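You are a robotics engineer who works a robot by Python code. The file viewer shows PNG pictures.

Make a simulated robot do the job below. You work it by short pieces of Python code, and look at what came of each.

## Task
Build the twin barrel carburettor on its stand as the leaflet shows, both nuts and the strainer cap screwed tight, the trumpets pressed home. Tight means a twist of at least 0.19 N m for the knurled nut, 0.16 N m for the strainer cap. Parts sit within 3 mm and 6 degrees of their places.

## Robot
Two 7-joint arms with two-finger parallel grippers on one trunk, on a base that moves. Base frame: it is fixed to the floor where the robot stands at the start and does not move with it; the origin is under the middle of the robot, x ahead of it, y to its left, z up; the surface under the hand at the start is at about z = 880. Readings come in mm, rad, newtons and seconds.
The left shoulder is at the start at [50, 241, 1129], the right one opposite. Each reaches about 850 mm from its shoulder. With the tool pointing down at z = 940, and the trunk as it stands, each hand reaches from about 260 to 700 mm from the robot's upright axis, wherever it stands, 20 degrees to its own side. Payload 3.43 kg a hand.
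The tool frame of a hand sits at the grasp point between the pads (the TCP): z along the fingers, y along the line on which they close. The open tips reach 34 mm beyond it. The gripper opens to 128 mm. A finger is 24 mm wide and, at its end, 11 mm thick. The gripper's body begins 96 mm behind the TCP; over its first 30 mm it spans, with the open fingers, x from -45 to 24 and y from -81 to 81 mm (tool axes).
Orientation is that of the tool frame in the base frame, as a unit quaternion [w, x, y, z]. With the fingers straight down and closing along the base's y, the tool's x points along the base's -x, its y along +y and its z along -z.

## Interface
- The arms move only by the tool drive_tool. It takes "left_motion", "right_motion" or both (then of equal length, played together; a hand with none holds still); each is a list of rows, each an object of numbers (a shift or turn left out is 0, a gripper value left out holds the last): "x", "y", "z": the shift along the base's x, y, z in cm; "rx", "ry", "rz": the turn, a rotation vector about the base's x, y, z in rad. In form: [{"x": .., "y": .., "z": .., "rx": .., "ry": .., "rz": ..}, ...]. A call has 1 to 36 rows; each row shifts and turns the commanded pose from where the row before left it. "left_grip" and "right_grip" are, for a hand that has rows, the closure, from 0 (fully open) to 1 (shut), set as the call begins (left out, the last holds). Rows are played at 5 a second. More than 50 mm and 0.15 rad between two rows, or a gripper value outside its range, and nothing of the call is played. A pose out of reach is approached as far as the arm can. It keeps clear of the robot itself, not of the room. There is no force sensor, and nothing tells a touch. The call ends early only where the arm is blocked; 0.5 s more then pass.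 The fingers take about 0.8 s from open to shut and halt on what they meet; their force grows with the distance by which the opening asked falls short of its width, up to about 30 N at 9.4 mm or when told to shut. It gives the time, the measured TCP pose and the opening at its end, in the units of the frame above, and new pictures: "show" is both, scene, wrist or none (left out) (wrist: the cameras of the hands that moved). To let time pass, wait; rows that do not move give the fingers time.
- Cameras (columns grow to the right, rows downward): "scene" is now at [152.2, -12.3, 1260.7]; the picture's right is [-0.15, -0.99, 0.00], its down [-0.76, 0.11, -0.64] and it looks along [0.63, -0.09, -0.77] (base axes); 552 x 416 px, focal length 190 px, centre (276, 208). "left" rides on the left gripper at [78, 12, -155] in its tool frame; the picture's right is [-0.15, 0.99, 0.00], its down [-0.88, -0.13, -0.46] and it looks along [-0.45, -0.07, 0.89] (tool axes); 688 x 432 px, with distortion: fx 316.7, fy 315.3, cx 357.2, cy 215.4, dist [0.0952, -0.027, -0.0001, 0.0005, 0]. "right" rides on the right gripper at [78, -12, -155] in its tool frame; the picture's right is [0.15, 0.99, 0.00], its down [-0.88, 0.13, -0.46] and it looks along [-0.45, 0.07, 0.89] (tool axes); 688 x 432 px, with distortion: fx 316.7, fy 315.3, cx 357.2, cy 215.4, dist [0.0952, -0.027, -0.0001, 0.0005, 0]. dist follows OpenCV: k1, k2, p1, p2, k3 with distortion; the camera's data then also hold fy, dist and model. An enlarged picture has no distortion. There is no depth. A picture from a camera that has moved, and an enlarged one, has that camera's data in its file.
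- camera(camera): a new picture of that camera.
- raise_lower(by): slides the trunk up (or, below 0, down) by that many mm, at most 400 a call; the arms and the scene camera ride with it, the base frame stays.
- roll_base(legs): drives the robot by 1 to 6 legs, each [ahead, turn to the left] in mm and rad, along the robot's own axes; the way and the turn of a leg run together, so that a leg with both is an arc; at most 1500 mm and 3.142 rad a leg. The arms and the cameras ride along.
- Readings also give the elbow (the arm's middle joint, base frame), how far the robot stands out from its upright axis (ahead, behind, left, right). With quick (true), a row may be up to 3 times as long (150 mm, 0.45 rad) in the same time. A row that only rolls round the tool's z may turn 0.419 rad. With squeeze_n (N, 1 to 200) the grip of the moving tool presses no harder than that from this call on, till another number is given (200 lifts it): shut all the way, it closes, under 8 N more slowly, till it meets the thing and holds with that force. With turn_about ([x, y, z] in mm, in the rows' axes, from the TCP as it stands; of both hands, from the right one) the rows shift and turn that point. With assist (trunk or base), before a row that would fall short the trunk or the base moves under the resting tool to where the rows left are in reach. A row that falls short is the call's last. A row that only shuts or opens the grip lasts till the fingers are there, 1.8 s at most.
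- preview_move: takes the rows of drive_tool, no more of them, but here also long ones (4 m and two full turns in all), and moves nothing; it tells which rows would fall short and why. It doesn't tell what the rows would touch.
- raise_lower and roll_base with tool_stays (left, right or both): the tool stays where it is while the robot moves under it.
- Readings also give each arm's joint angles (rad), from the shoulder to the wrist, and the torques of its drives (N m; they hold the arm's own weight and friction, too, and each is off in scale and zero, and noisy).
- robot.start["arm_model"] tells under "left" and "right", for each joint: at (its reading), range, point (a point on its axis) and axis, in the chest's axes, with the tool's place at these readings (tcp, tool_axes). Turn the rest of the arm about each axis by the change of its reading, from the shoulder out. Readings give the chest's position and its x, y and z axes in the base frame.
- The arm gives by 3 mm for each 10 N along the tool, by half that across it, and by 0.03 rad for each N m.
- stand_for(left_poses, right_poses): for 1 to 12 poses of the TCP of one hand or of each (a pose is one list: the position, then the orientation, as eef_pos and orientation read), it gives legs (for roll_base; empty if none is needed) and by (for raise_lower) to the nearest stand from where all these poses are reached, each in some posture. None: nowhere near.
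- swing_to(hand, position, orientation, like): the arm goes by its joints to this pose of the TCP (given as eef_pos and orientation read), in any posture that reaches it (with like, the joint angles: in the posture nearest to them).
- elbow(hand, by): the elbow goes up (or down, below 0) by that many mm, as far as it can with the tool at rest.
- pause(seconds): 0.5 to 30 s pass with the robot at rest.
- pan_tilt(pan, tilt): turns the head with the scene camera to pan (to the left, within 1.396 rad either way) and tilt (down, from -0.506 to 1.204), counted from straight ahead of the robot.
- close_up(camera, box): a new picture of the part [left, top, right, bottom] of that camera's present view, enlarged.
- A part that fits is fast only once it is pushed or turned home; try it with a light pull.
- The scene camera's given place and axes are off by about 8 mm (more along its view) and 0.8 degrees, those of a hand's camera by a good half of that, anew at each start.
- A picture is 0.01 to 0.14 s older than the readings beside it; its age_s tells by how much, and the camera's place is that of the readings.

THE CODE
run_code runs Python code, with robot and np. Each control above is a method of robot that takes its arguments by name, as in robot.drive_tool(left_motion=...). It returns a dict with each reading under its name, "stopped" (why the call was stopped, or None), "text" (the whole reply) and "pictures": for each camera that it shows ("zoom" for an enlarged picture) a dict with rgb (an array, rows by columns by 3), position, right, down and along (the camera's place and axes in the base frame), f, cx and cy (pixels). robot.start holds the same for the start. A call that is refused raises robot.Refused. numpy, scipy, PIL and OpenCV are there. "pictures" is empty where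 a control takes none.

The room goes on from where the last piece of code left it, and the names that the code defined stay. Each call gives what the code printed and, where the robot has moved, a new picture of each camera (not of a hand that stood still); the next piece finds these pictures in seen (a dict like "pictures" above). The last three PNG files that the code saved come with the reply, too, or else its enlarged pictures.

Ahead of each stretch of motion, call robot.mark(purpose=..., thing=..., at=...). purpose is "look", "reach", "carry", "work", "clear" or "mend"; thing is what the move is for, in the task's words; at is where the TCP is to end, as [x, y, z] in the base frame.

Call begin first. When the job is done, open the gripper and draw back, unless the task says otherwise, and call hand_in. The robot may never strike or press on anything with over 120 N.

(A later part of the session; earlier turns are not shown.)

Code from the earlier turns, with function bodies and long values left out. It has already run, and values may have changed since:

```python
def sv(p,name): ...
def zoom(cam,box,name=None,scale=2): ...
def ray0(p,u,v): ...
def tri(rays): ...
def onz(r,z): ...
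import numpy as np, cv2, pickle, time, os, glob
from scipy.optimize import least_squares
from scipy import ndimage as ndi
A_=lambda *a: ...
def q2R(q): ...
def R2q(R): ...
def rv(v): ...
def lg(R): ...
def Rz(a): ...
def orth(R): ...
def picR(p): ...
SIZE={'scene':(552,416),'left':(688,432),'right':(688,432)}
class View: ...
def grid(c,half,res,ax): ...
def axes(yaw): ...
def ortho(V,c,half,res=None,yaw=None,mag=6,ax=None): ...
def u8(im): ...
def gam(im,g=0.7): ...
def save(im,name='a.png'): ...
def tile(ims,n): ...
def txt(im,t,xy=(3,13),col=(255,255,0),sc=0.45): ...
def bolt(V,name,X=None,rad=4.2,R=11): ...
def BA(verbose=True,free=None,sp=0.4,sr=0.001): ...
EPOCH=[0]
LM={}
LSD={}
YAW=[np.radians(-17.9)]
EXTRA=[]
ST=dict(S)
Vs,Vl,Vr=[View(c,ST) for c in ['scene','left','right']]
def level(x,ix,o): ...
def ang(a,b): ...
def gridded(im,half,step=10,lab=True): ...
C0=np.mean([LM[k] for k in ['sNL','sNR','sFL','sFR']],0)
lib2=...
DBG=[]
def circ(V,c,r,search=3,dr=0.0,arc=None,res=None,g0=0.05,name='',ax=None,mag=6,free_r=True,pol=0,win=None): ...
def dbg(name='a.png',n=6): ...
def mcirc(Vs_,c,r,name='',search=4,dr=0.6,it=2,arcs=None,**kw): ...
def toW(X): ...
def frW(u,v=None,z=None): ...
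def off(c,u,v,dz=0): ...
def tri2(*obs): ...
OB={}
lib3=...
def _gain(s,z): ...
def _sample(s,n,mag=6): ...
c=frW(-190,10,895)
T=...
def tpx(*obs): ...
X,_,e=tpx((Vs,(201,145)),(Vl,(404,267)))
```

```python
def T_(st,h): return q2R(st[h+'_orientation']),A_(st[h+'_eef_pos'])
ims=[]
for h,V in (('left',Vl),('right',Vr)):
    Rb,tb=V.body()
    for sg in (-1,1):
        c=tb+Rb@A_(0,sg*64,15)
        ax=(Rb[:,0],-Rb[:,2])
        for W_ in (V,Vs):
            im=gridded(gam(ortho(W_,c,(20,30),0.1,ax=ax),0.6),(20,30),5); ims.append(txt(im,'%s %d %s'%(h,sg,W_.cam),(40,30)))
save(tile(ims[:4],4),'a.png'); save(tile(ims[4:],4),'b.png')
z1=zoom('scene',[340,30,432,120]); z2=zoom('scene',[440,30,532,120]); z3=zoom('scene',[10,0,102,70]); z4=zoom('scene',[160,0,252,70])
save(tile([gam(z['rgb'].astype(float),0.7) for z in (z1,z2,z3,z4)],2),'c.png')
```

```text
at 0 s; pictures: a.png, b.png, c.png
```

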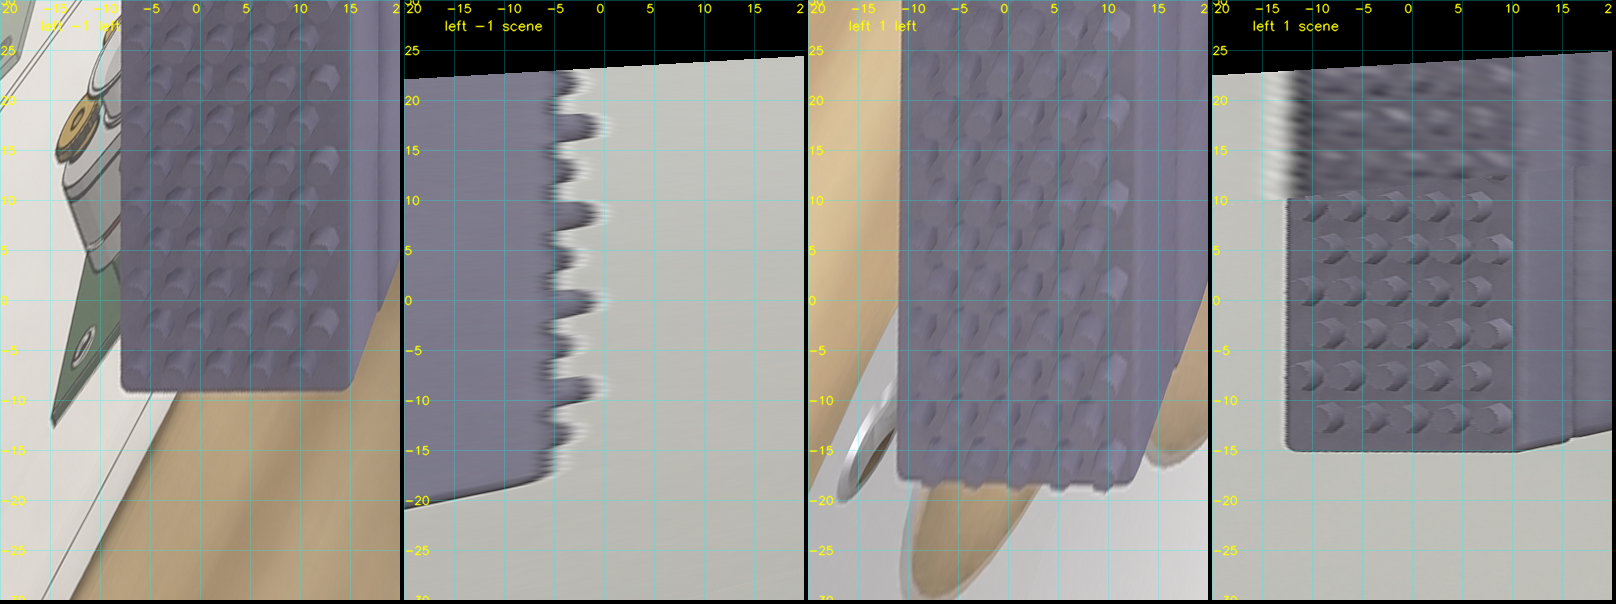

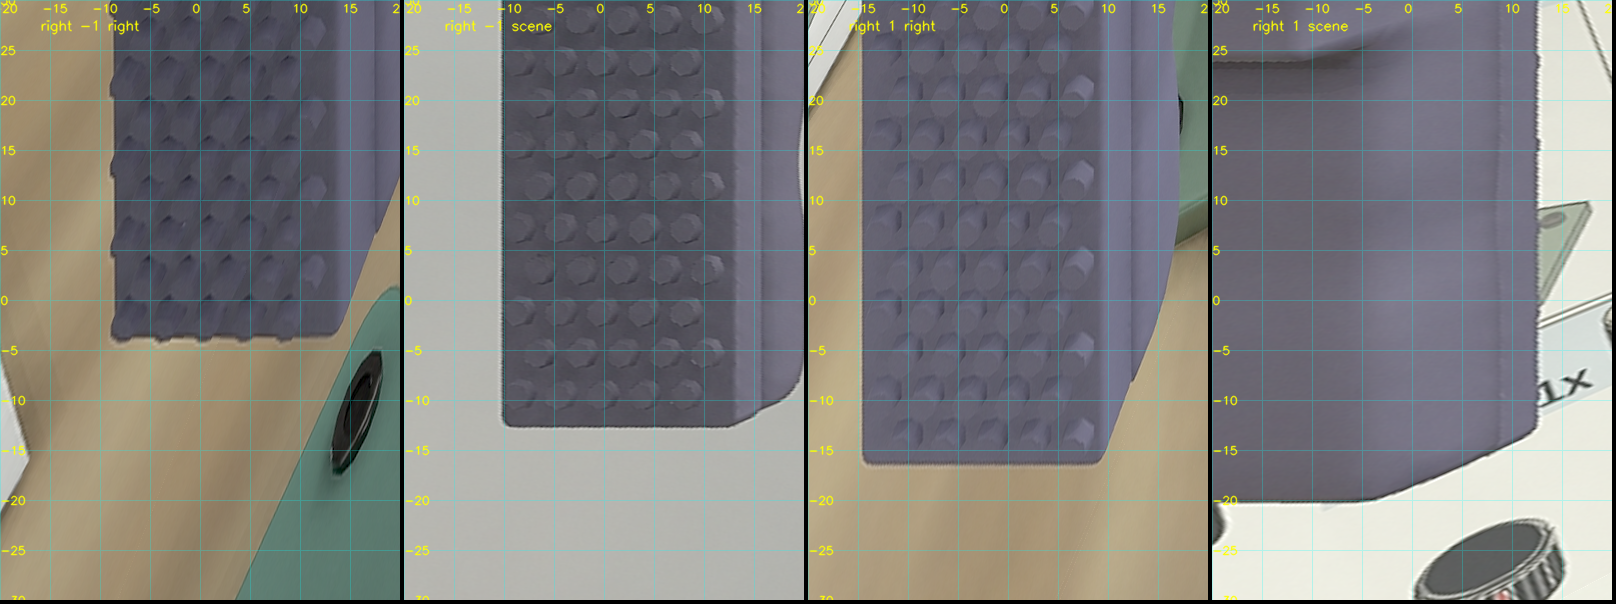

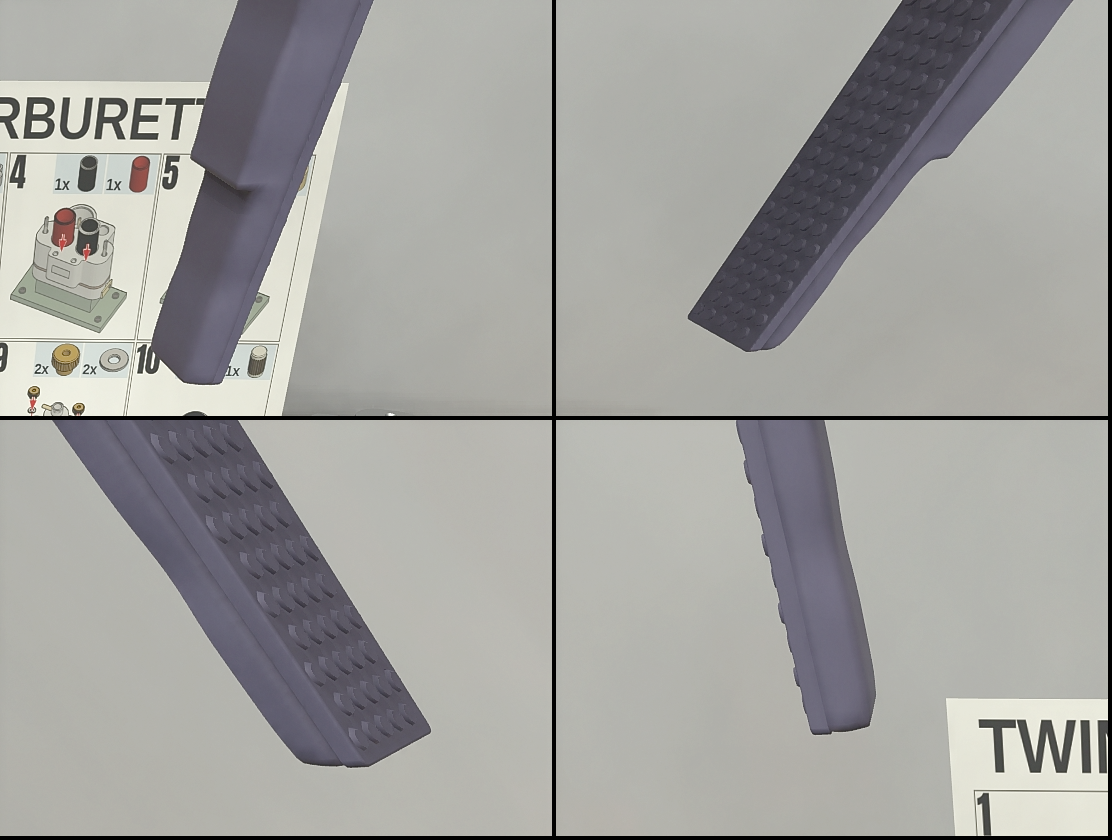

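```python
src=open('lib.py').read()
a=src.index('def BA(')
s=src[a:]
s=s.replace("names=sorted({k for V in vs for k in V.obs if k in LM})","names=sorted({k for V in vs for k in V.obs if k in LM}|set(FREE))")
s=s.replace("    x=x0.copy()\n","    x=x0.copy(); VIX.clear(); VIX.update({V.id:18+6*j for j,V in enumerate(vs)})\n")
open('lib4.py','w').write(s); exec(s)
VIX={}; FREE=['pad']; LM['pad']=A_(11.5,0.8,34)
PADOBS=[]
def addpad(V,H,sg,xl,xr,zb,w=128.0):
    Rb,tb=H.body()
    for sx,x in ((-1,xl),(1,xr)):
        if x is not None: PADOBS.append((V,H,sg,sx,w,V.norm(tb+Rb@A_(x,sg*w/2,zb))))
addpad(Vl,Vl,-1,-7.9,15.0,24.1); addpad(Vl,Vl,1,-11.1,12.6,33.2); addpad(Vs,Vl,1,-12.6,10.5,30.1)
addpad(Vr,Vr,-1,-8.6,13.5,18.6); addpad(Vs,Vr,-1,-10.3,12.7,27.7); addpad(Vr,Vr,1,-14.5,9.2,31.4)
CI={'scene':0,'left':6,'right':12}
def padres(x,ix,o):
    p=x[o+3*ix['pad']:o+3*ix['pad']+3]; r=list((p-A_(11.5,0.8,34))/A_(.5,.7,.4))
    for V,H,sg,sx,w,n in PADOBS:
        if V.id not in VIX or H.id not in VIX: continue
        Rb,tb=H.body(x[VIX[H.id]:VIX[H.id]+6]); X=tb+Rb@A_(sx*p[0],sg*(w/2+p[1]),p[2])
        R,t=V.pose(x[CI[V.cam]:CI[V.cam]+6],x[VIX[V.id]:VIX[V.id]+6]); Y=(X-t)@R
        r+=list((Y[:2]/Y[2]-n)*Y[2]/0.15)
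    return np.array(r)
padres.idx=lambda ix,o:sorted(set(list(range(18))+[o+3*ix['pad']+i for i in range(3)]+[VIX[W_.id]+i for V,H,*_ in PADOBS for W_ in (V,H) if W_.id in VIX for i in range(6)]))
EXTRA[:]=[level,padres]
old={k:LM[k].copy() for k in LM}
BA()
for k in ['pad','sNL','sNR','tFR','gNL']: print(k,LM[k],LSD[k],LM[k]-old[k])
print(ang('sNL','sNR'),ang('tFL','tFR'),ang('tFL','tNL'))
```

```text
scene [-7.05  4.93  0.94 -7.33  2.71  3.75] sd [0.65 0.68 0.71 1.56 1.45 1.28]
left [-1.52 -0.24  1.76 11.67  0.66  2.  ] sd [0.38 0.31 0.57 1.63 1.36 0.91]
right [ 0.91  1.91  7.02 -0.11 -3.99  4.59] sd [0.39 0.34 0.56 1.64 1.54 0.91]
0 scene n 11 rms 0.02 dp [-0.01  0.05 -0.02  0.02  0.09 -0.06] []
1 left n 9 rms 0.03 dp [-0.03  0.06 -0.08 -0.31  0.46  0.78] []
2 right n 5 rms 0.03 dp [ 0.05 -0.11  0.11 -0.07 -0.13 -0.76] []
pad [11.69  0.9  33.82] [0.06 0.15 0.39] [ 0.19  0.1  -0.18]
sNL [472.9  147.26 891.32] [0.58 0.55 0.81] [ 0.82  2.48 -4.94]
sNR [423.99   3.26 891.32] [0.5  0.38 0.81] [ 0.08  2.3  -4.94]
tFR [ 445.13 -357.8   907.27] [0.57 0.74 0.76] [-1.48  2.19 -4.95]
gNL [507.44 547.98 889.32] [0.88 1.55 0.98] [ 2.97  4.56 -5.18]
(np.float64(71.24242453171549), np.float64(152.07405681662644)) (np.float64(71.24331398018494), np.float64(242.02711028692138)) (np.float64(-18.751993643367307), np.float64(212.1590310651642))
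at 0 s; pictures: none, as the robot has not moved
```

```python
OW={k:toW(v[0])-A_(0,0,884.96) for k,v in OB.items()}
Z0=[0]
def setW():
    global C0
    C0=np.mean([LM[k] for k in ['sNL','sNR','sFL','sFR']],0); Z0[0]=C0[2]-11.3
    d=LM['sNL']-LM['sNR']+LM['sFL']-LM['sFR']+LM['tFL']-LM['tFR']+LM['tNL']-LM['tNR']; YAW[0]=np.arctan2(d[1],d[0])-np.pi/2
def toW(X):
    a,b=axes(YAW[0]); d=A_(X)-A_(C0[0],C0[1],Z0[0]); return np.stack([d@a,d@b,d[...,2]],-1)
def frW(u,v=None,z=None):
    if v is None: u,v,z=u
    a,b=axes(YAW[0]); return A_(C0[0],C0[1],Z0[0]+z)+a*u+b*v
def RW(): a,b=axes(YAW[0]); return np.array([a,b,[0,0,1]]).T
setW(); print(C0,Z0,np.degrees(YAW[0]))
for k in OW: print(k,OW[k].round(1),end='; ')
def side(V,cw,half,res=None,ang=None,step=5,g=0.7,mag=6):
    """vertical plane through cw (W coords); ang: W-angle of the plane's right axis (default: facing the camera)"""
    c=frW(cw)
    if ang is None:
        d=c-V.pose()[1]; e=A_(d[1],-d[0],0); e/=np.linalg.norm(e)
    else: e=RW()@A_(np.cos(np.radians(ang)),np.sin(np.radians(ang)),0)
    return gridded(gam(ortho(V,c,half,res,ax=(e,A_(0,0,1)),mag=mag),g),half,step)
def top(V,cw,half,res=None,step=10,g=0.8,mag=6): return gridded(gam(ortho(V,frW(cw),half,res,mag=mag),g),half,step)
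ims=[side(Vs,(60,-44,0),(40,30),0.15,0),side(Vs,(20,-20,30),(40,30),0.15,0),side(Vs,(24,-14.7,40),(40,30),0.15,0)]
a=np.radians(73.1); tc=(OW['thrF']+OW['thrN'])/2
ims+= [side(Vs,tc+A_(-np.sin(a)*27,np.cos(a)*27,-22),(80,30),0.3,73.1+180),side(Vs,(200,-115,0),(40,30),0.15,0),side(Vs,(-398,-119,0),(80,30),0.3,0)]
save(tile(ims,3),'a.png')
# leaflet plane
def tz(*obs):
    X,e=tri([V.ray(V.p2n(uv)) for V,uv in obs]); return X
zs=[z for z in Vs.zooms]
z=zoom('scene',[220,40,405,180]); 
cor={'TL':(18,20),'BL':(40,392),'BR':(467,396)}
for k,uv in cor.items(): print(k,Vs.ray(Vs.p2n(uv,z))[1])
zl=zoom('left',[0,200,360,432],'b.png')
zr=zoom('right',[190,190,520,400],'c.png')
```

```text
[476.87  65.61 891.32] [np.float64(880.0226024215278)] -18.761276554037114
bossL [-24.   -0.1  48.2]; bossR [24.3 -0.4 48.5]; thrF [541.6 104.5  22.3]; thrN [527.6  58.6  22.1]; bodyN [522.  377.6  45.9]; bodyF [528.3 426.3  46.6]; nutL [205.7  69.7  44.2]; nutR [382.8  79.3  44.7]; cap [289.4  74.5  47.5]; wL [196.2  28.6  27.5]; wR [342.7  54.4  27.5]; float [204.4 -15.1  52. ]; red [280.1 -18.9  79.8]; black [365.1  -0.2  80.9]; jet1 [189.6 -85.   51.9]; jet2 [234.6 -85.   51.8]; strainer [279.7 -85.   40.6]; plunger [379.9 -85.   57.2]; spring [329.9 -84.9  39.2]; blueL [-424.5   -3.5   17.8]; blueR [-376.6   -3.5   17.8]; blueHL [-458.4   -3.5   17.8]; blueHR [-342.8   -3.5   17.9]; brownL [-422.4  -92.1   19.6]; brownR [-374.4  -92.1   19.7]; brownHL [-455.3  -92.3   20.7]; brownHR [-340.7  -92.1   19.7]; covR [-209.2  -27.2   12.3]; covHR [-205.6  -61.    12.3]; covHL [-218.1   54.4   12.2]; covP [-165.1  -27.5   12.4]; covB [-160.1   22.    30. ]; trL [-145.6  183.1   43.5]; TL [ 0.98  0.05 -0.18]
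BL [ 0.77  0.1  -0.63]
BR [ 0.59 -0.56 -0.58]
at 0 s; pictures: a.png, b.png, c.png
```

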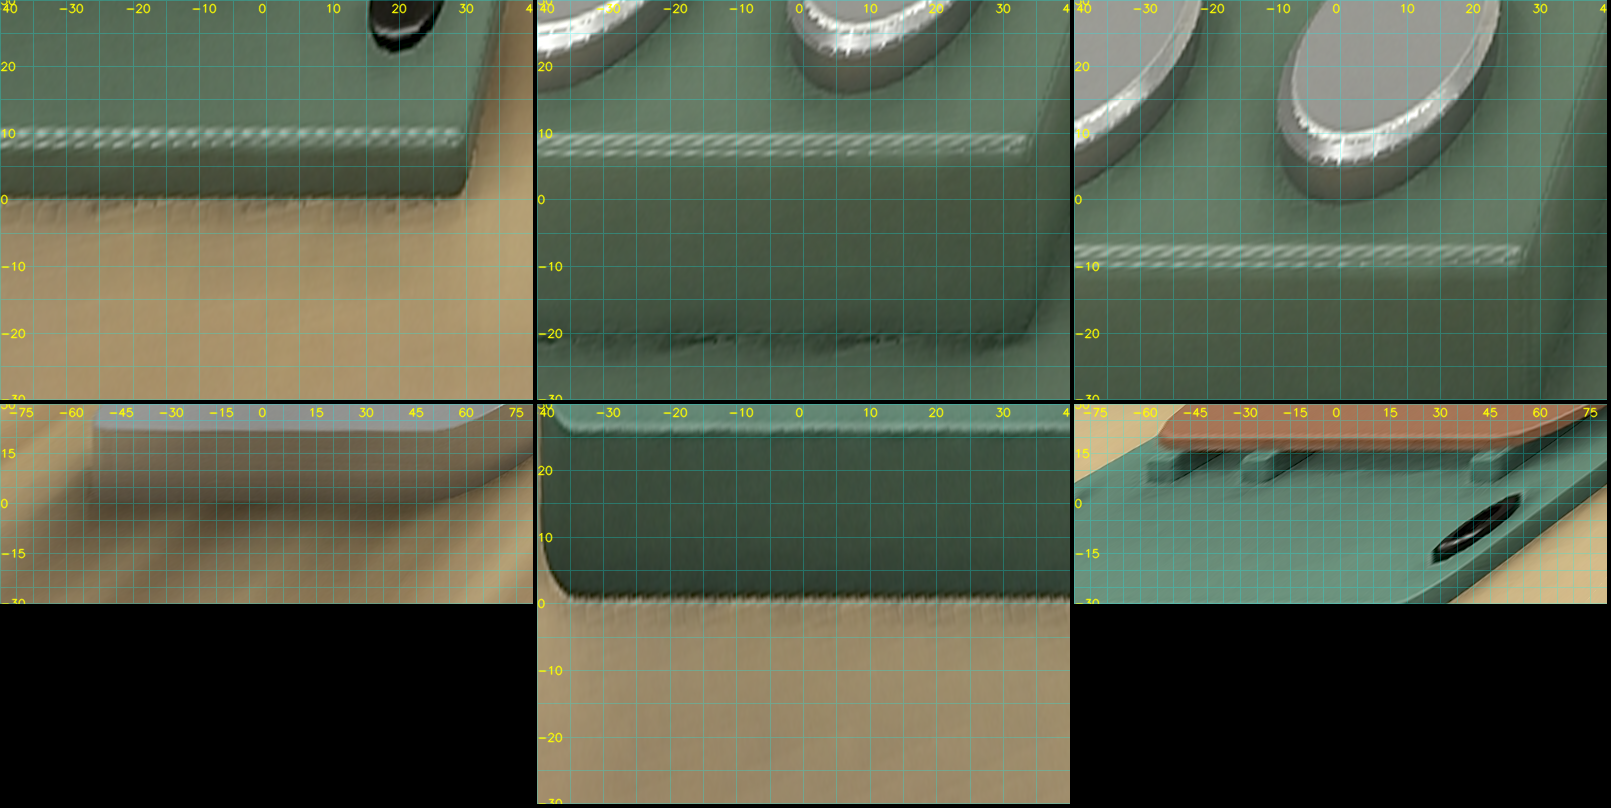

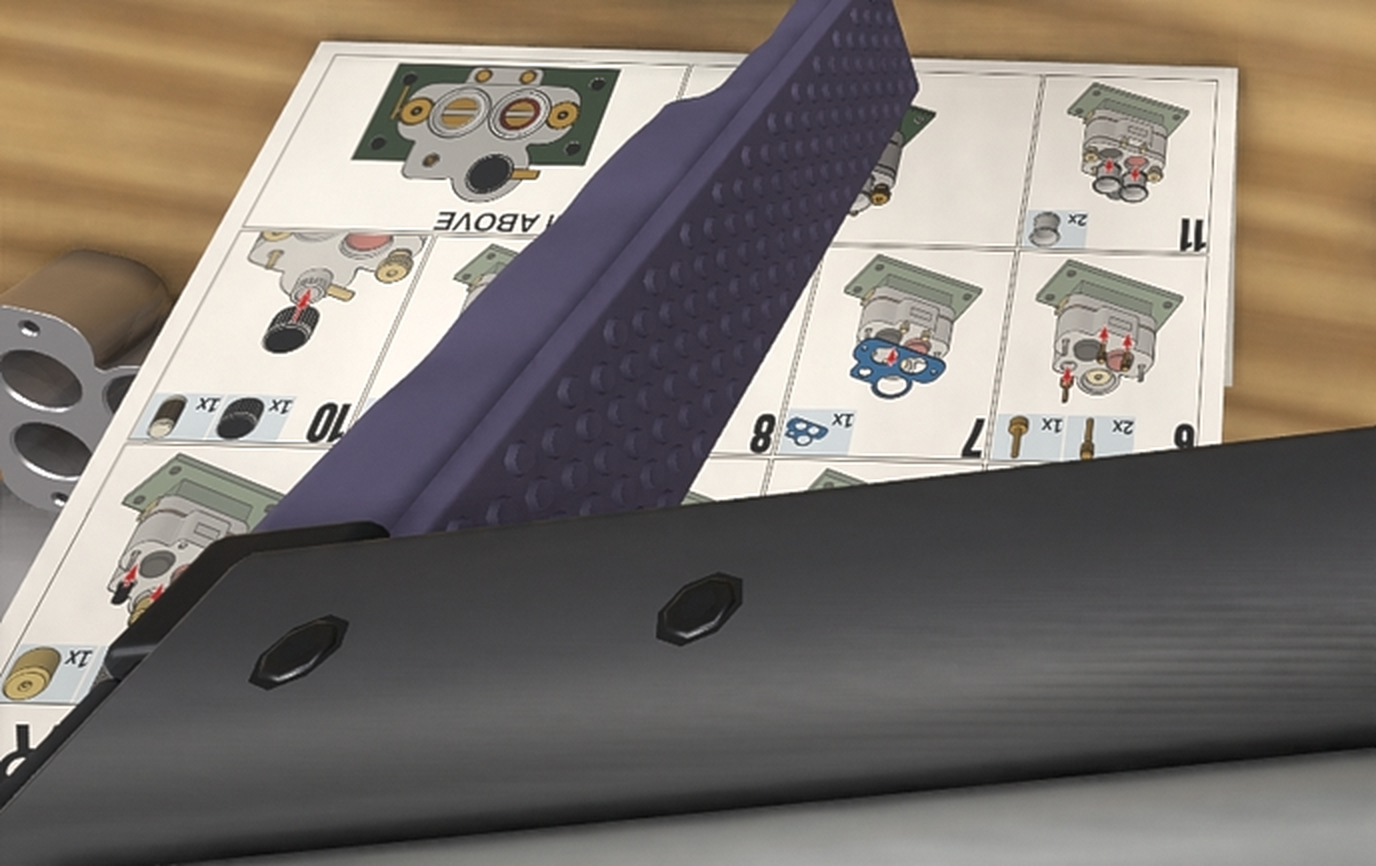

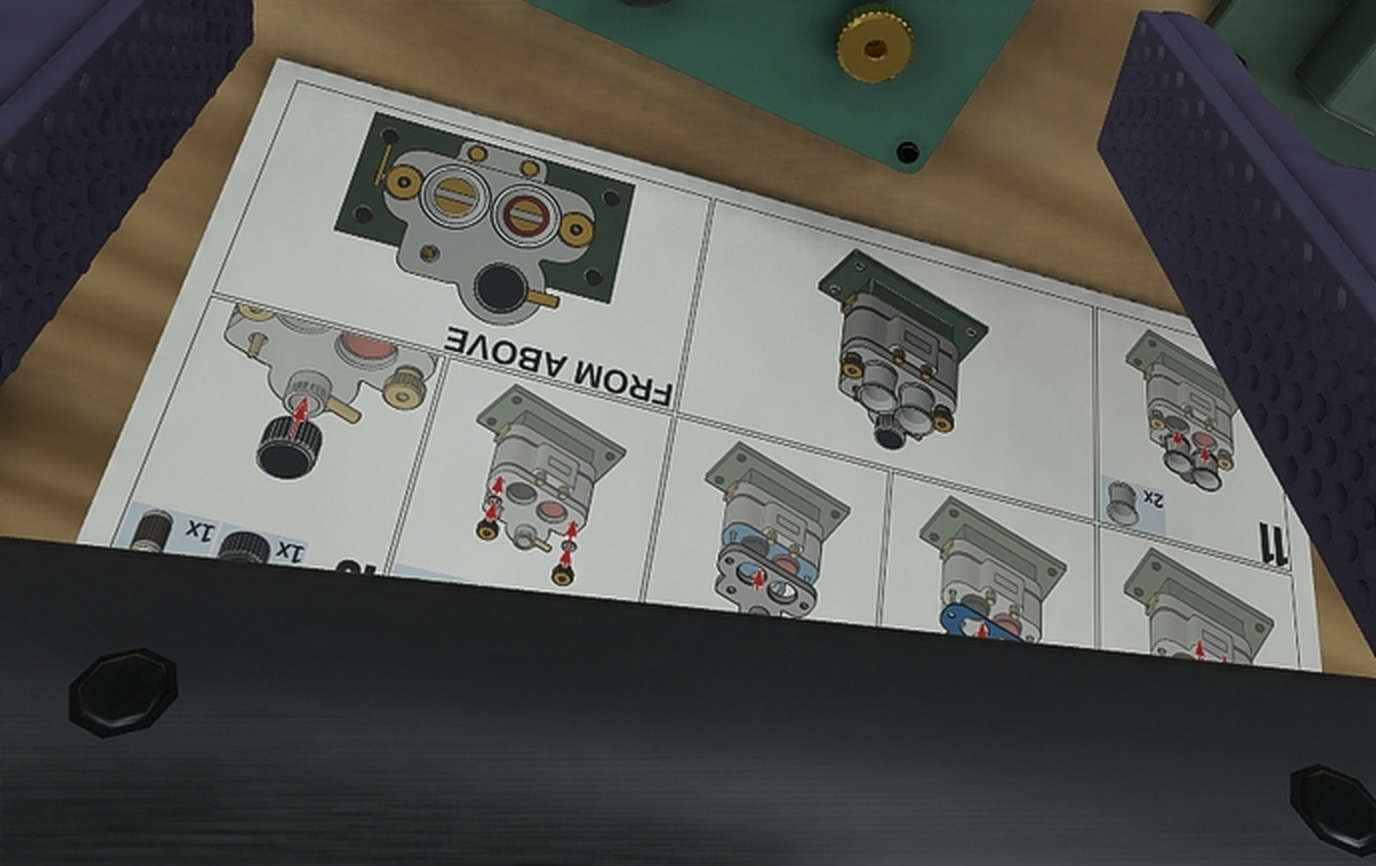

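```python
def rz_(V,z,uv,s=1): return V.ray(V.p2n(A_(uv)/s,z))
BR=tri([rz_(Vl,zl,(322,42),2),rz_(Vr,zr,(278,59),2),rz_(Vs,z,(467,396))])
BL=tri([rz_(Vl,zl,(1238,68),2),rz_(Vs,z,(40,392))])
G1=tri([rz_(Vl,zl,(1018,251),2),rz_(Vr,zr,(1098,522),2)])
G2=tri([rz_(Vl,zl,(243,229),2),rz_(Vr,zr,(213,296),2)])
for x in (BR,BL,G1,G2): print(toW(x[0]),np.round(x[1],2))
Pn=A_([BR[0],BL[0],G1[0],G2[0]]); lc=Pn.mean(0); ln=np.linalg.svd(Pn-lc)[2][2]; ln*=np.sign(ln[2])
le1=np.cross([0,0,1],ln); le1/=np.linalg.norm(le1); le2=np.cross(ln,le1)
def onplane(r,c,n): o,d=r; return o+d*((c-o)@n)/(d@n)
TL=onplane(rz_(Vs,z,(18,20)),lc,ln); TR=TL+BR[0]-BL[0]
print('TL',toW(TL),'TR',toW(TR),'lean',np.degrees(np.arcsin(ln[2])),np.linalg.norm(TL-BL[0]),np.linalg.norm(BR[0]-BL[0]))
LEAF=dict(BL=toW(BL[0]),BR=toW(BR[0]),TL=toW(TL),TR=toW(TR))
for n,uv in {'edgeL':(0,243),'edgeM':(276,297),'edgeR':(430,327),'farR':(452,131),'farL':(122,103),'rightE':(552,282)}.items(): print(n,toW(Vs.onz(Vs.p2n(uv),880)))
for n,uv in {'wheelL':(235,358),'wheelR':(310,344),'legL':(152,299),'legR':(378,337)}.items(): print(n,Vs.onz(Vs.p2n(uv),60),toW(Vs.onz(Vs.p2n(uv),60)))
X=Vs.onz(Vs.p2n((515,268)),Z0[0]+43.5); OW['trR']=toW(circ(Vs,X,22.8,5,0.5)[0]); print(OW['trR']); DBG.clear()
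c=BL[0]+le1*335+le2*45
save(gridded(ortho(Vr,c,(70,45),0.1,ax=(le1,le2)),(70,45)),'a.png')
c=BL[0]+le1*190+le2*45
save(gridded(ortho(Vs,c,(60,45),0.1,ax=(le1,le2)),(60,45)),'b.png')
RD=q2R([0,0,1,0])
def Rt(face,tilt=0):
    """tool down; face: W-angle (deg) in which the hand faces (camera behind it); tilt>0: fingers point ahead"""
    return Rz(YAW[0]+np.radians(face-90))@rv([0,-np.radians(tilt),0])@RD
def pose7(pw,R): return [float(x) for x in frW(pw)]+R2q(R)
for tilt in (0,10,20):
    R=Rt(83,tilt); pw=A_(517,417,12)-RW().T@R[:,2]*34
    r=robot.stand_for(right_poses=[pose7(pw,R),pose7(pw+A_(0,0,40),R)]); print(tilt,r['text'])
```

```text
[386.49 184.22   9.03] [1.44 0.55 1.48]
[-28.59 121.84   7.25] [0.64 0.64]
[ 52.7  182.67  87.6 ] [0.6 0.6]
[370.27 230.3   87.8 ] [0.16 0.16]
TL [-50.86 276.09 265.26] TR [364.22 338.46 267.03] lean 31.156631764694662 301.41933975823986 419.74144483465625
edgeL [-468.   -190.93   -0.02]
edgeM [ 155.57 -195.09   -0.02]
edgeR [ 420.63 -196.65   -0.02]
farR [712.36 499.93  -0.02]
farL [-690.72  505.98   -0.02]
rightE [678.27 -75.74  -0.02]
wheelL [195.37 193.72  60.  ] [ -30.76 -307.75 -820.02]
wheelR [ 193.39 -187.77   60.  ] [ 331.09 -186.93 -820.02]
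legL [542.55 667.98  60.  ] [-591.48 -131.55 -820.02]
legR [ 167.94 -547.16   60.  ] [ 679.58  -95.44 -820.02]
[572.01 -84.77  43.5 ]
0 legs: None
by: None
10 legs: [[0.0, -1.571], [150.0, 0.0], [0.0, 2.618]]
by: -100.0
20 legs: [[0.0, -1.571], [150.0, 0.0], [0.0, 2.618]]
by: -100.0
at 0 s; pictures: scene, a.png, b.png
```

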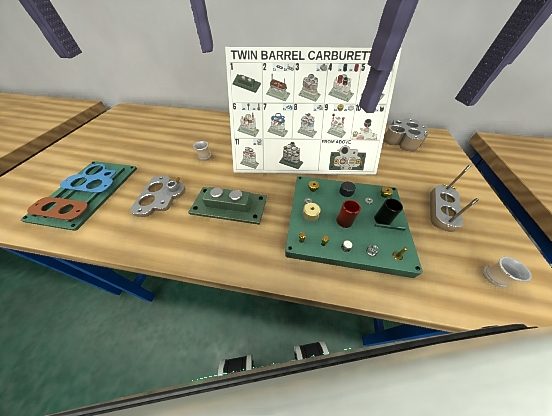

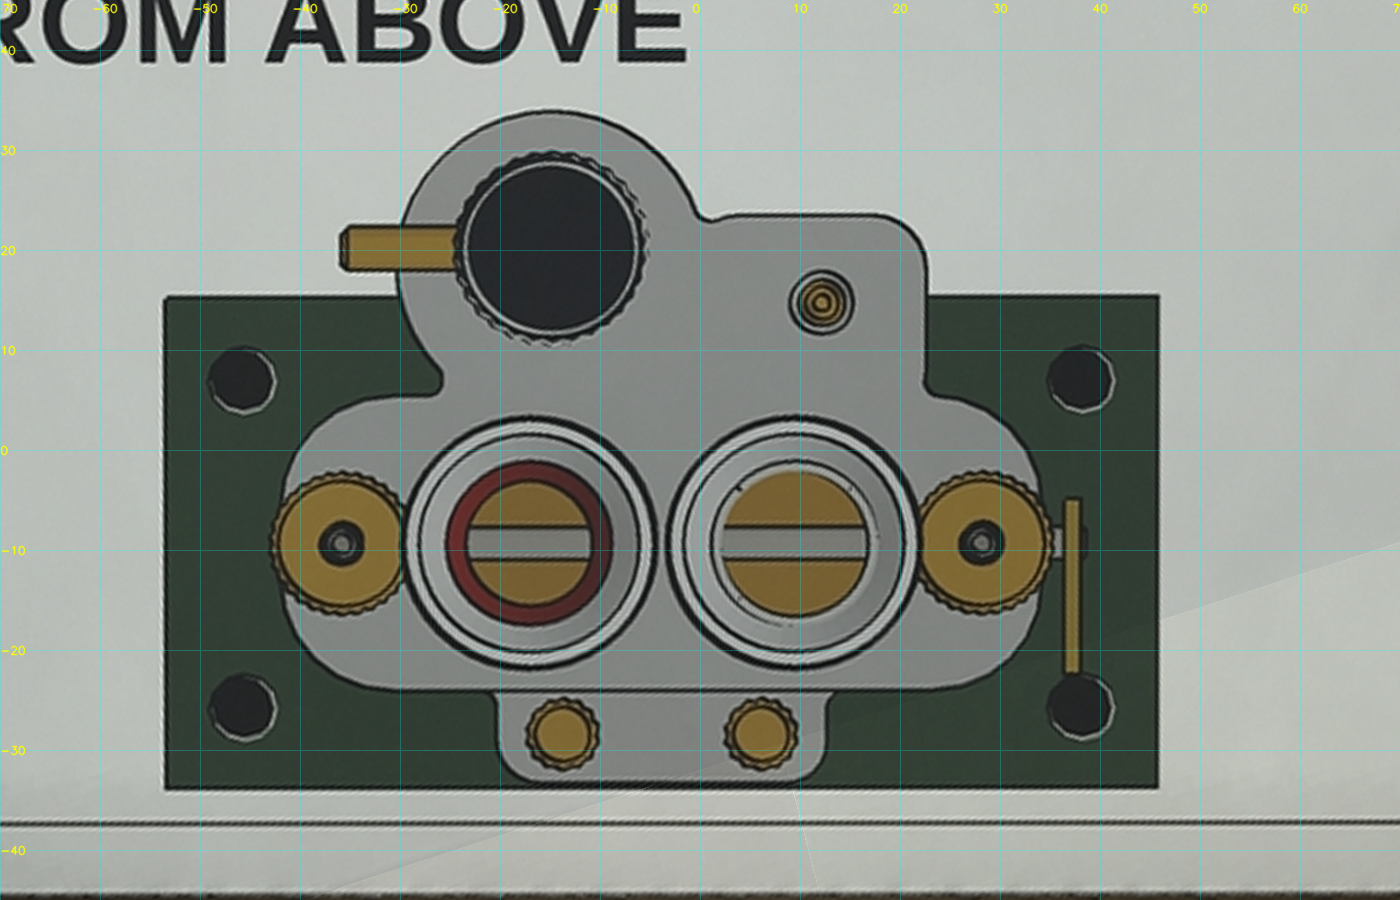

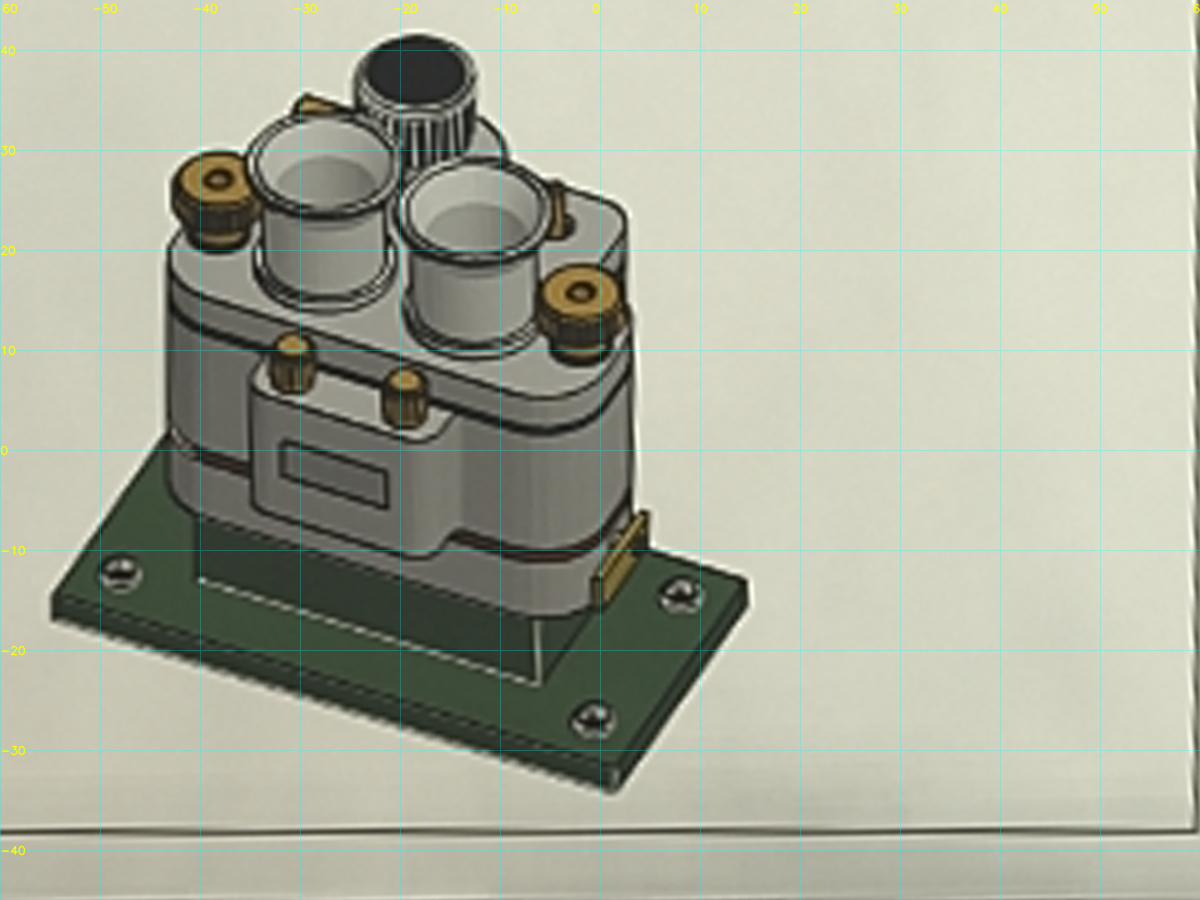

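```python
for x in (640,660,680,700,730,760,800):
    for z_ in (1000,):
        r=robot.stand_for(left_poses=[[x,241,z_-60,0,0,1,0]],right_poses=[[x,-241,z_-60,0,0,1,0]]); print(x,r['text'].replace('\n',' '))
for tilt in (25,30,35,45):
    R=Rt(83,tilt); pw=A_(517,417,12)-RW().T@R[:,2]*34
    r=robot.stand_for(right_poses=[pose7(pw,R),pose7(pw+A_(0,0,40),R)]); print(tilt,r['text'].replace('\n',' '))
def rowof(dp,dr): return dict(x=float(dp[0]/10),y=float(dp[1]/10),z=float(dp[2]/10),rx=float(dr[0]),ry=float(dr[1]),rz=float(dr[2]))
for tilt in (0,15,30):
    R=Rt(83,tilt); pw=A_(517,417,12)-RW().T@R[:,2]*34
    R0,p0=T_(ST,'right')
    r=robot.preview_move(right_motion=[rowof(frW(pw)-p0,lg(R@R0.T))]); print(tilt,r['text'])
```

```text
640 legs: [[0.0, 0.785], [212.1, 0.0], [0.0, -1.047]] by: 100.0
660 legs: [[0.0, 0.785], [212.1, 0.0], [0.0, -1.047]] by: 100.0
680 legs: [[0.0, 0.785], [212.1, 0.0], [0.0, -1.047]] by: 100.0
700 legs: None by: None
730 legs: None by: None
760 legs: None by: None
800 legs: None by: None
25 legs: [[0.0, -1.571], [150.0, 0.0], [0.0, 2.618]] by: -100.0
30 legs: [[0.0, -1.571], [75.0, 0.0], [0.0, 2.094]] by: -100.0
35 legs: [[0.0, -1.571], [75.0, 0.0], [0.0, 1.833]] by: 0.0
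45 legs: [[0.0, -1.571], [75.0, 0.0], [0.0, 1.833]] by: 0.0
0 right hand would fall short: row 1 (row 1: joint 1, 2 at its end (1 is at the shoulder); short by 174.0 mm and 0.14 rad; no clear posture reaches the last pose from here; it does with the base 200.0 mm ahead and 0.0 to the left; with assist the robot looks for a place from which the rows are in reach)
15 right hand would fall short: row 1 (row 1: joint 1, 2 at its end (1 is at the shoulder); short by 97.0 mm and 0.105 rad; no clear posture reaches the last pose from here; it does with the base 200.0 mm ahead and 0.0 to the left; it does with the tool turned by [-0.227, -0.471, 0.0] rad about the base axes; with assist the robot looks for a place from which the rows are in reach)
30 right hand would fall short: row 1 (row 1: joint 1, 2 at its end (1 is at the shoulder); short by 17.0 mm and 0.017 rad; another posture of the arm reaches the last pose; with assist the robot looks for a place from which the rows are in reach)
at 0 s; pictures: scene
```

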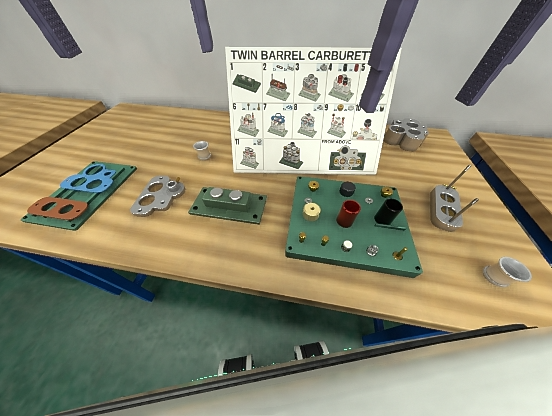

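```python
lib5=r'''
AM=robot.start['arm_model']
def FK(h,q,full=False):
    m=AM[h]; R=np.eye(3); t=np.zeros(3); P=[];Ax=[]
    for i in range(7):
        p=R@A_(m['point'][i])+t; a=R@A_(m['axis'][i]); a/=np.linalg.norm(a); P.append(p);Ax.append(a)
        Ri=rv(a*(q[i]-m['at'][i])); R=Ri@R; t=Ri@(t-p)+p
    Rt_=R@orth(A_(m['tool_axes']).T); pt=R@A_(m['tcp'])+t
    return (Rt_,pt,A_(P),A_(Ax)) if full else (Rt_,pt)
def chest(st=None):
    st=st or ST; return orth(A_(st['chest axes']).T),A_(st['chest position'])
def IK(h,pw,R,q0,ch=None,it=60,ns=0.0):
    Rc,tc=ch or chest(); p=Rc.T@(frW(pw)-tc); R=Rc.T@R; q=A_(q0).copy(); lim=A_(AM[h]['range'])
    for k in range(it):
        Rn,pn,P,Ax=FK(h,q,True); e=np.concatenate([(p-pn)/300,lg(R@Rn.T)])
        J=np.vstack([np.cross(Ax,pn-P).T/300,Ax.T]); Jp=J.T@np.linalg.inv(J@J.T+1e-4*np.eye(6)); dq=Jp@e
        mid=lim.mean(1); hw=(lim[:,1]-lim[:,0])/2; g=-((q-mid)/hw)**5
        dq+=(np.eye(7)-Jp@J)@g*ns
        dq*=min(1,0.25/np.abs(dq).max()); q=np.clip(q+dq,lim[:,0],lim[:,1])
    return q,np.linalg.norm(e[:3])*300,np.linalg.norm(e[3:])
def meas(h):
    R=q2R(ST[h+'_orientation']); return toW(ST[h+'_eef_pos']),R
def ftl(R):
    M=RW().T@R; face=np.degrees(np.arctan2(-M[0,1],M[1,1]))   # y axis points to the left of the facing direction
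    face=np.degrees(np.arctan2(M[1,1],M[0,1]))-90
    f=A_(np.cos(np.radians(face)),np.sin(np.radians(face)),0)
    return A_(face%360 if face<-120 else face,np.degrees(np.arcsin(M[:,2]@f)),np.degrees(np.arcsin(M[2,1])))
def plan(p0,R0,wps,v=45,w=0.14,blend=25,vend=None,n=None):
    """wps: list of (base position, R[, speed mm per row on the way to it]); rounded corners; returns poses per row"""
    P=[A_(p0)]+[A_(x[0]) for x in wps]; Rs=[R0]+[x[1] for x in wps]; vs=[x[2] if len(x)>2 else v for x in wps]
    rvs=[lg(Rs[i+1]@Rs[i].T) for i in range(len(wps))]
    T=[]
    for i in range(len(wps)):
        a=np.linalg.norm(rvs[i]); T.append(max(np.linalg.norm(P[i+1]-P[i])/vs[i],a/w,1e-3))
    tt=np.concatenate([[0],np.cumsum(T)]); N=n or max(1,int(np.ceil(tt[-1]+(0.9 if tt[-1]>2 else 0)-1e-6)))
    if N>=4:
        wt=np.ones(N); wt[0]=wt[-1]=0.55
    else: wt=np.ones(N)
    ts=np.cumsum(wt)/wt.sum()*tt[-1]
    def at(t):
        i=min(np.searchsorted(tt,t,'right')-1,len(wps)-1); f=(t-tt[i])/T[i]
        return P[i]+f*(P[i+1]-P[i]), rv(rvs[i]*f)@Rs[i]
    out=[]
    for t in ts:
        p,R=at(t)
        for i in range(1,len(wps)):
            la,lb=np.linalg.norm(P[i]-P[i-1]),np.linalg.norm(P[i+1]-P[i]); b=min(blend,la/2,lb/2)
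            if b<1e-3: continue
            ta,tb=tt[i]-T[i-1]*b/la,tt[i]+T[i]*b/lb
            if ta<t<tb:
                s=0.5*(t-ta)/(tt[i]-ta) if t<tt[i] else 0.5+0.5*(t-tt[i])/(tb-tt[i])
                p=(1-s)**2*at(ta)[0]+2*s*(1-s)*P[i]+s*s*at(tb)[0]
        out.append((p,R))
    return out
def torows(p0,R0,poses):
    rows=[]
    for p,R in poses: rows.append(rowof(p-p0,lg(R@R0.T))); p0,R0=p,R
    return rows
def okrows(rows): return all(np.linalg.norm([r['x'],r['y'],r['z']])<4.99 and np.linalg.norm([r['rx'],r['ry'],r['rz']])<0.1498 for r in rows)
LOG=[]
def upd(r,show=True):
    global ST
    ST={**ST,**{k:v for k,v in r.items() if k!='pictures'}}; EPOCH[0]+=1; LOG.append((dict(ST),{h:(CMD[h][0].copy(),CMD[h][1].copy()) for h in CMD}))
    if r.get('stopped'): print('STOPPED:',r['stopped'])
    return r
def stat(h):
    p,R=meas(h); pc,Rc=CMD[h]
    print('t%.1f %s W'%(ST['t'],h),p.round(1),'ftl',ftl(R).round(2),'w',ST[h+'_grip_width'],'m-c',(p-toW(pc)).round(1),(RW().T@lg(R@Rc.T)*1e3).round(1),'q',A_(ST[h+'_joint angles']).round(2),'tq',ST[h+'_joint torques'])
def clo(w): return float(np.clip(1-w/128.,0,1))
def go(left=None,right=None,lw=None,rw=None,prev=False,v=45,blend=25,quiet=False,**kw):
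    """left/right: waypoints (W position, R[, speed]) for the commanded pose; lw/rw: opening in mm"""
    H={h:w for h,w in (('left',left),('right',right)) if w is not None}; R_={}
    for h,w in H.items():
        w=[(frW(x[0]),)+tuple(x[1:]) for x in w]; H[h]=w; n=None
        while True:
            ps=plan(*CMD[h],w,v=v,blend=blend,n=n); rows=torows(*CMD[h],ps)
            if okrows(rows): break
            n=len(rows)+1
        R_[h]=rows
    N=max(len(r) for r in R_.values())
    for h in R_: R_[h]=R_[h]+[rowof(np.zeros(3),np.zeros(3))]*(N-len(R_[h]))
    if prev:
        assert N<=36,N
        print('preview',N,robot.preview_move(**{h+'_motion':r for h,r in R_.items()})['text']); return
    for a in range(0,N,36):
        k={h+'_motion':r[a:a+36] for h,r in R_.items()}
        if lw is not None: k['left_grip']=clo(lw)
        if rw is not None: k['right_grip']=clo(rw)
        r=robot.drive_tool(**k,**kw)
        for h in R_:
            p,R=CMD[h]
            for x in R_[h][a:a+36]: p=p+10*A_(x['x'],x['y'],x['z']); R=rv([x['rx'],x['ry'],x['rz']])@R
            CMD[h]=(p,R)
        upd(r)
        if r.get('stopped'): print(r['text']); break
    if not quiet:
        for h in R_: stat(h)
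    return r
def go1(h,wps,w=None,**kw): return go(**{h:wps,h[0]+'w':w},**kw)
def grip(h,w,sq=None,quiet=False):
    k={h+'_motion':[{}],h+'_grip':clo(w)}
    if sq: k['squeeze_n']=sq
    upd(robot.drive_tool(**k))
    if not quiet: stat(h)
def pv(h,wps,start=None):
    p0,R0=CMD[h]; rows=torows(p0,R0,[(frW(x[0]),x[1]) for x in wps]); print('pv',h,robot.preview_move(**{h+'_motion':rows})['text'])
def mark(purpose,thing,pw): robot.mark(purpose=purpose,thing=thing,at=[round(float(x),1) for x in frW(pw)])
def cur(h): return toW(CMD[h][0]),CMD[h][1]
def up(p,dz): return A_(p)+A_(0,0,dz)
'''
open('lib5.py','w').write(lib5); exec(lib5)
CMD={h:(Vh.body()[1].copy(),Vh.body()[0].copy()) for h,Vh in (('left',Vl),('right',Vr))}
CMD={'left':(A_(ST['left_eef_pos']),RD.copy()),'right':(A_(ST['right_eef_pos']),RD.copy())}
stat('left');stat('right')
for k,r_ in (('thrF',17.14),('thrN',17.14)): OW[k]=toW(mcirc([Vs,Vr],frW(OW[k]),r_,k,search=1.5,dr=0.1,it=1)[0])
DBG.clear()
tc=(OW['thrF']+OW['thrN'])/2; ta=np.degrees(np.arctan2(*(OW['thrF']-OW['thrN'])[1::-1])); print(tc,ta)
for fa in (0,180):
    g=A_(tc[0],tc[1],39)
    wps=[(up(g,130),Rt(ta+fa*0.99)),(g,Rt(ta+fa)),(up(g,110),Rt(ta+fa)),(A_(60,-20,150),Rt(fa)),(A_(0,0,100),Rt(fa)),(A_(0,0,79),Rt(fa))]
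    pv('right',wps)
    q=ST['right_joint angles']
    for p,R in wps: q,e1,e2=IK('right',p,R,q,ns=0.3); print('  ',q,round(e1,1),round(e2,3))
wps=[(A_(-398,-92,110),Rt(90)),(A_(-398,-92,50),Rt(90)),(A_(-398,-92,110),Rt(90))]
for fa in (0,180):
    wps=[(A_(-398,-92,110),Rt(fa)),(A_(-398,-92,50),Rt(fa)),(A_(-398,-92,110),Rt(fa)),(A_(0,0,190),Rt(fa)),(A_(0,0,100),Rt(fa))]
    pv('left',wps); q=ST['left_joint angles']
    for p,R in wps: q,e1,e2=IK('left',p,R,q,ns=0.3); print('  ',q,round(e1,1),round(e2,3))
```

```text
t0.0 left W [-16.  -55.4 356.8] ftl [108.76   0.     0.  ] w 127.9 m-c [0. 0. 0.] [0. 0. 0.] q [ 2.32  0.3  -1.59  1.17 -0.95  2.01 -2.14] tq [8.1, 0.6, 4.78, -1.6, 0.05, -0.07, 0.07]
t0.0 right W [307.5   1.3 301.8] ftl [108.65   0.11   0.  ] w 127.7 m-c [0. 0. 0.] [ 1.9  0.6 -2. ] q [-0.39  2.47  0.92  1.68  2.43 -1.72  0.77] tq [8.79, 2.73, 4.58, -4.53, -0.15, -0.03, -0.06]
thrF [ 401.5  -480.8   902.28] W [541.63 104.38  22.26] r 17.11 [17.09, 17.13] miss [0.04 0.04] f [0.88, 0.97]
thrN [ 362.5  -452.82  902.23] W [527.67  58.45  22.21] r 17.11 [17.1, 17.13] miss [0.04 0.04] f [0.73, 0.97]
[534.65  81.41  22.23] 73.09965548642253
pv right right hand would fall short: row 4, 5, 6 (row 4: joint 1, 2 at its end (1 is at the shoulder); short by 139.0 mm and 0.367 rad; the last pose is in reach with the trunk moved by 50.0 mm; with assist the robot looks for a place from which the rows are in reach)
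   [-0.11  2.05  0.2   1.71  2.06 -1.58  0.84] 0.0 0.0
   [-0.27  1.9   0.1   1.84  1.84 -1.32  0.92] 0.0 0.0
   [-0.11  2.03  0.17  1.74  2.03 -1.54  0.85] 0.0 0.0
   [-0.87  2.57  1.1   1.6   2.28 -1.28  3.  ] 139.3 0.382
   [-1.01  2.57  1.07  1.5   2.2  -1.19  3.  ] 207.2 0.468
   [-1.03  2.57  1.05  1.52  2.17 -1.15  3.  ] 208.8 0.456
pv right right hand would fall short: row 4, 5, 6 (row 4: joint 1, 2 at its end (1 is at the shoulder); short by 138.0 mm and 0.367 rad; the last pose is in reach with the trunk moved by 50.0 mm; with assist the robot looks for a place from which the rows are in reach)
   [-0.13  2.    0.27  1.71  2.01 -1.62 -2.25] 0.0 0.0
   [-0.29  1.86  0.15  1.84  1.81 -1.36 -2.22] 0.0 0.0
   [-0.14  1.98  0.24  1.74  1.98 -1.59 -2.27] 0.0 0.0
   [-1.    2.57  1.26  1.58  2.14 -1.4   0.02] 138.1 0.398
   [-1.12  2.57  1.22  1.47  2.07 -1.32  0.04] 208.2 0.534
   [-1.15  2.57  1.2   1.49  2.04 -1.29  0.06] 209.4 0.537
pv left left hand would fall short: row 1, 2, 3, 4, 5 (row 1: joint 6, 7 at its end (1 is at the shoulder); short by 284.0 mm and 1.187 rad; another posture of the arm reaches the last pose; with assist the robot looks for a place from which the rows are in reach)
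   [ 1.79  1.03 -1.59  1.17 -1.53  1.76 -3.  ] 0.3 1.886
   [ 1.66  1.06 -1.59  1.22 -1.55  1.64 -3.  ] 0.2 1.871
   [ 1.78  1.03 -1.58  1.17 -1.53  1.77 -3.  ] 0.2 1.887
   [ 1.8   0.3  -1.33  1.39 -1.4   1.91 -3.  ] 0.1 0.891
   [ 1.69  0.36 -1.46  1.52 -1.47  1.73 -3.  ] 0.1 0.86
pv left every row is in reach
   [ 1.88  1.02 -1.75  1.17 -1.46  1.71 -1.75] 0.0 0.0
   [ 1.71  1.06 -1.68  1.22 -1.51  1.61 -1.73] 0.0 0.0
   [ 1.88  1.02 -1.75  1.17 -1.46  1.71 -1.75] 0.0 0.0
   [ 2.1   0.3  -1.78  1.39 -1.07  1.63 -0.85] 0.0 0.0
   [ 1.91  0.35 -1.77  1.52 -1.25  1.52 -0.77] 0.0 0.0
at 0 s; pictures: scene
```

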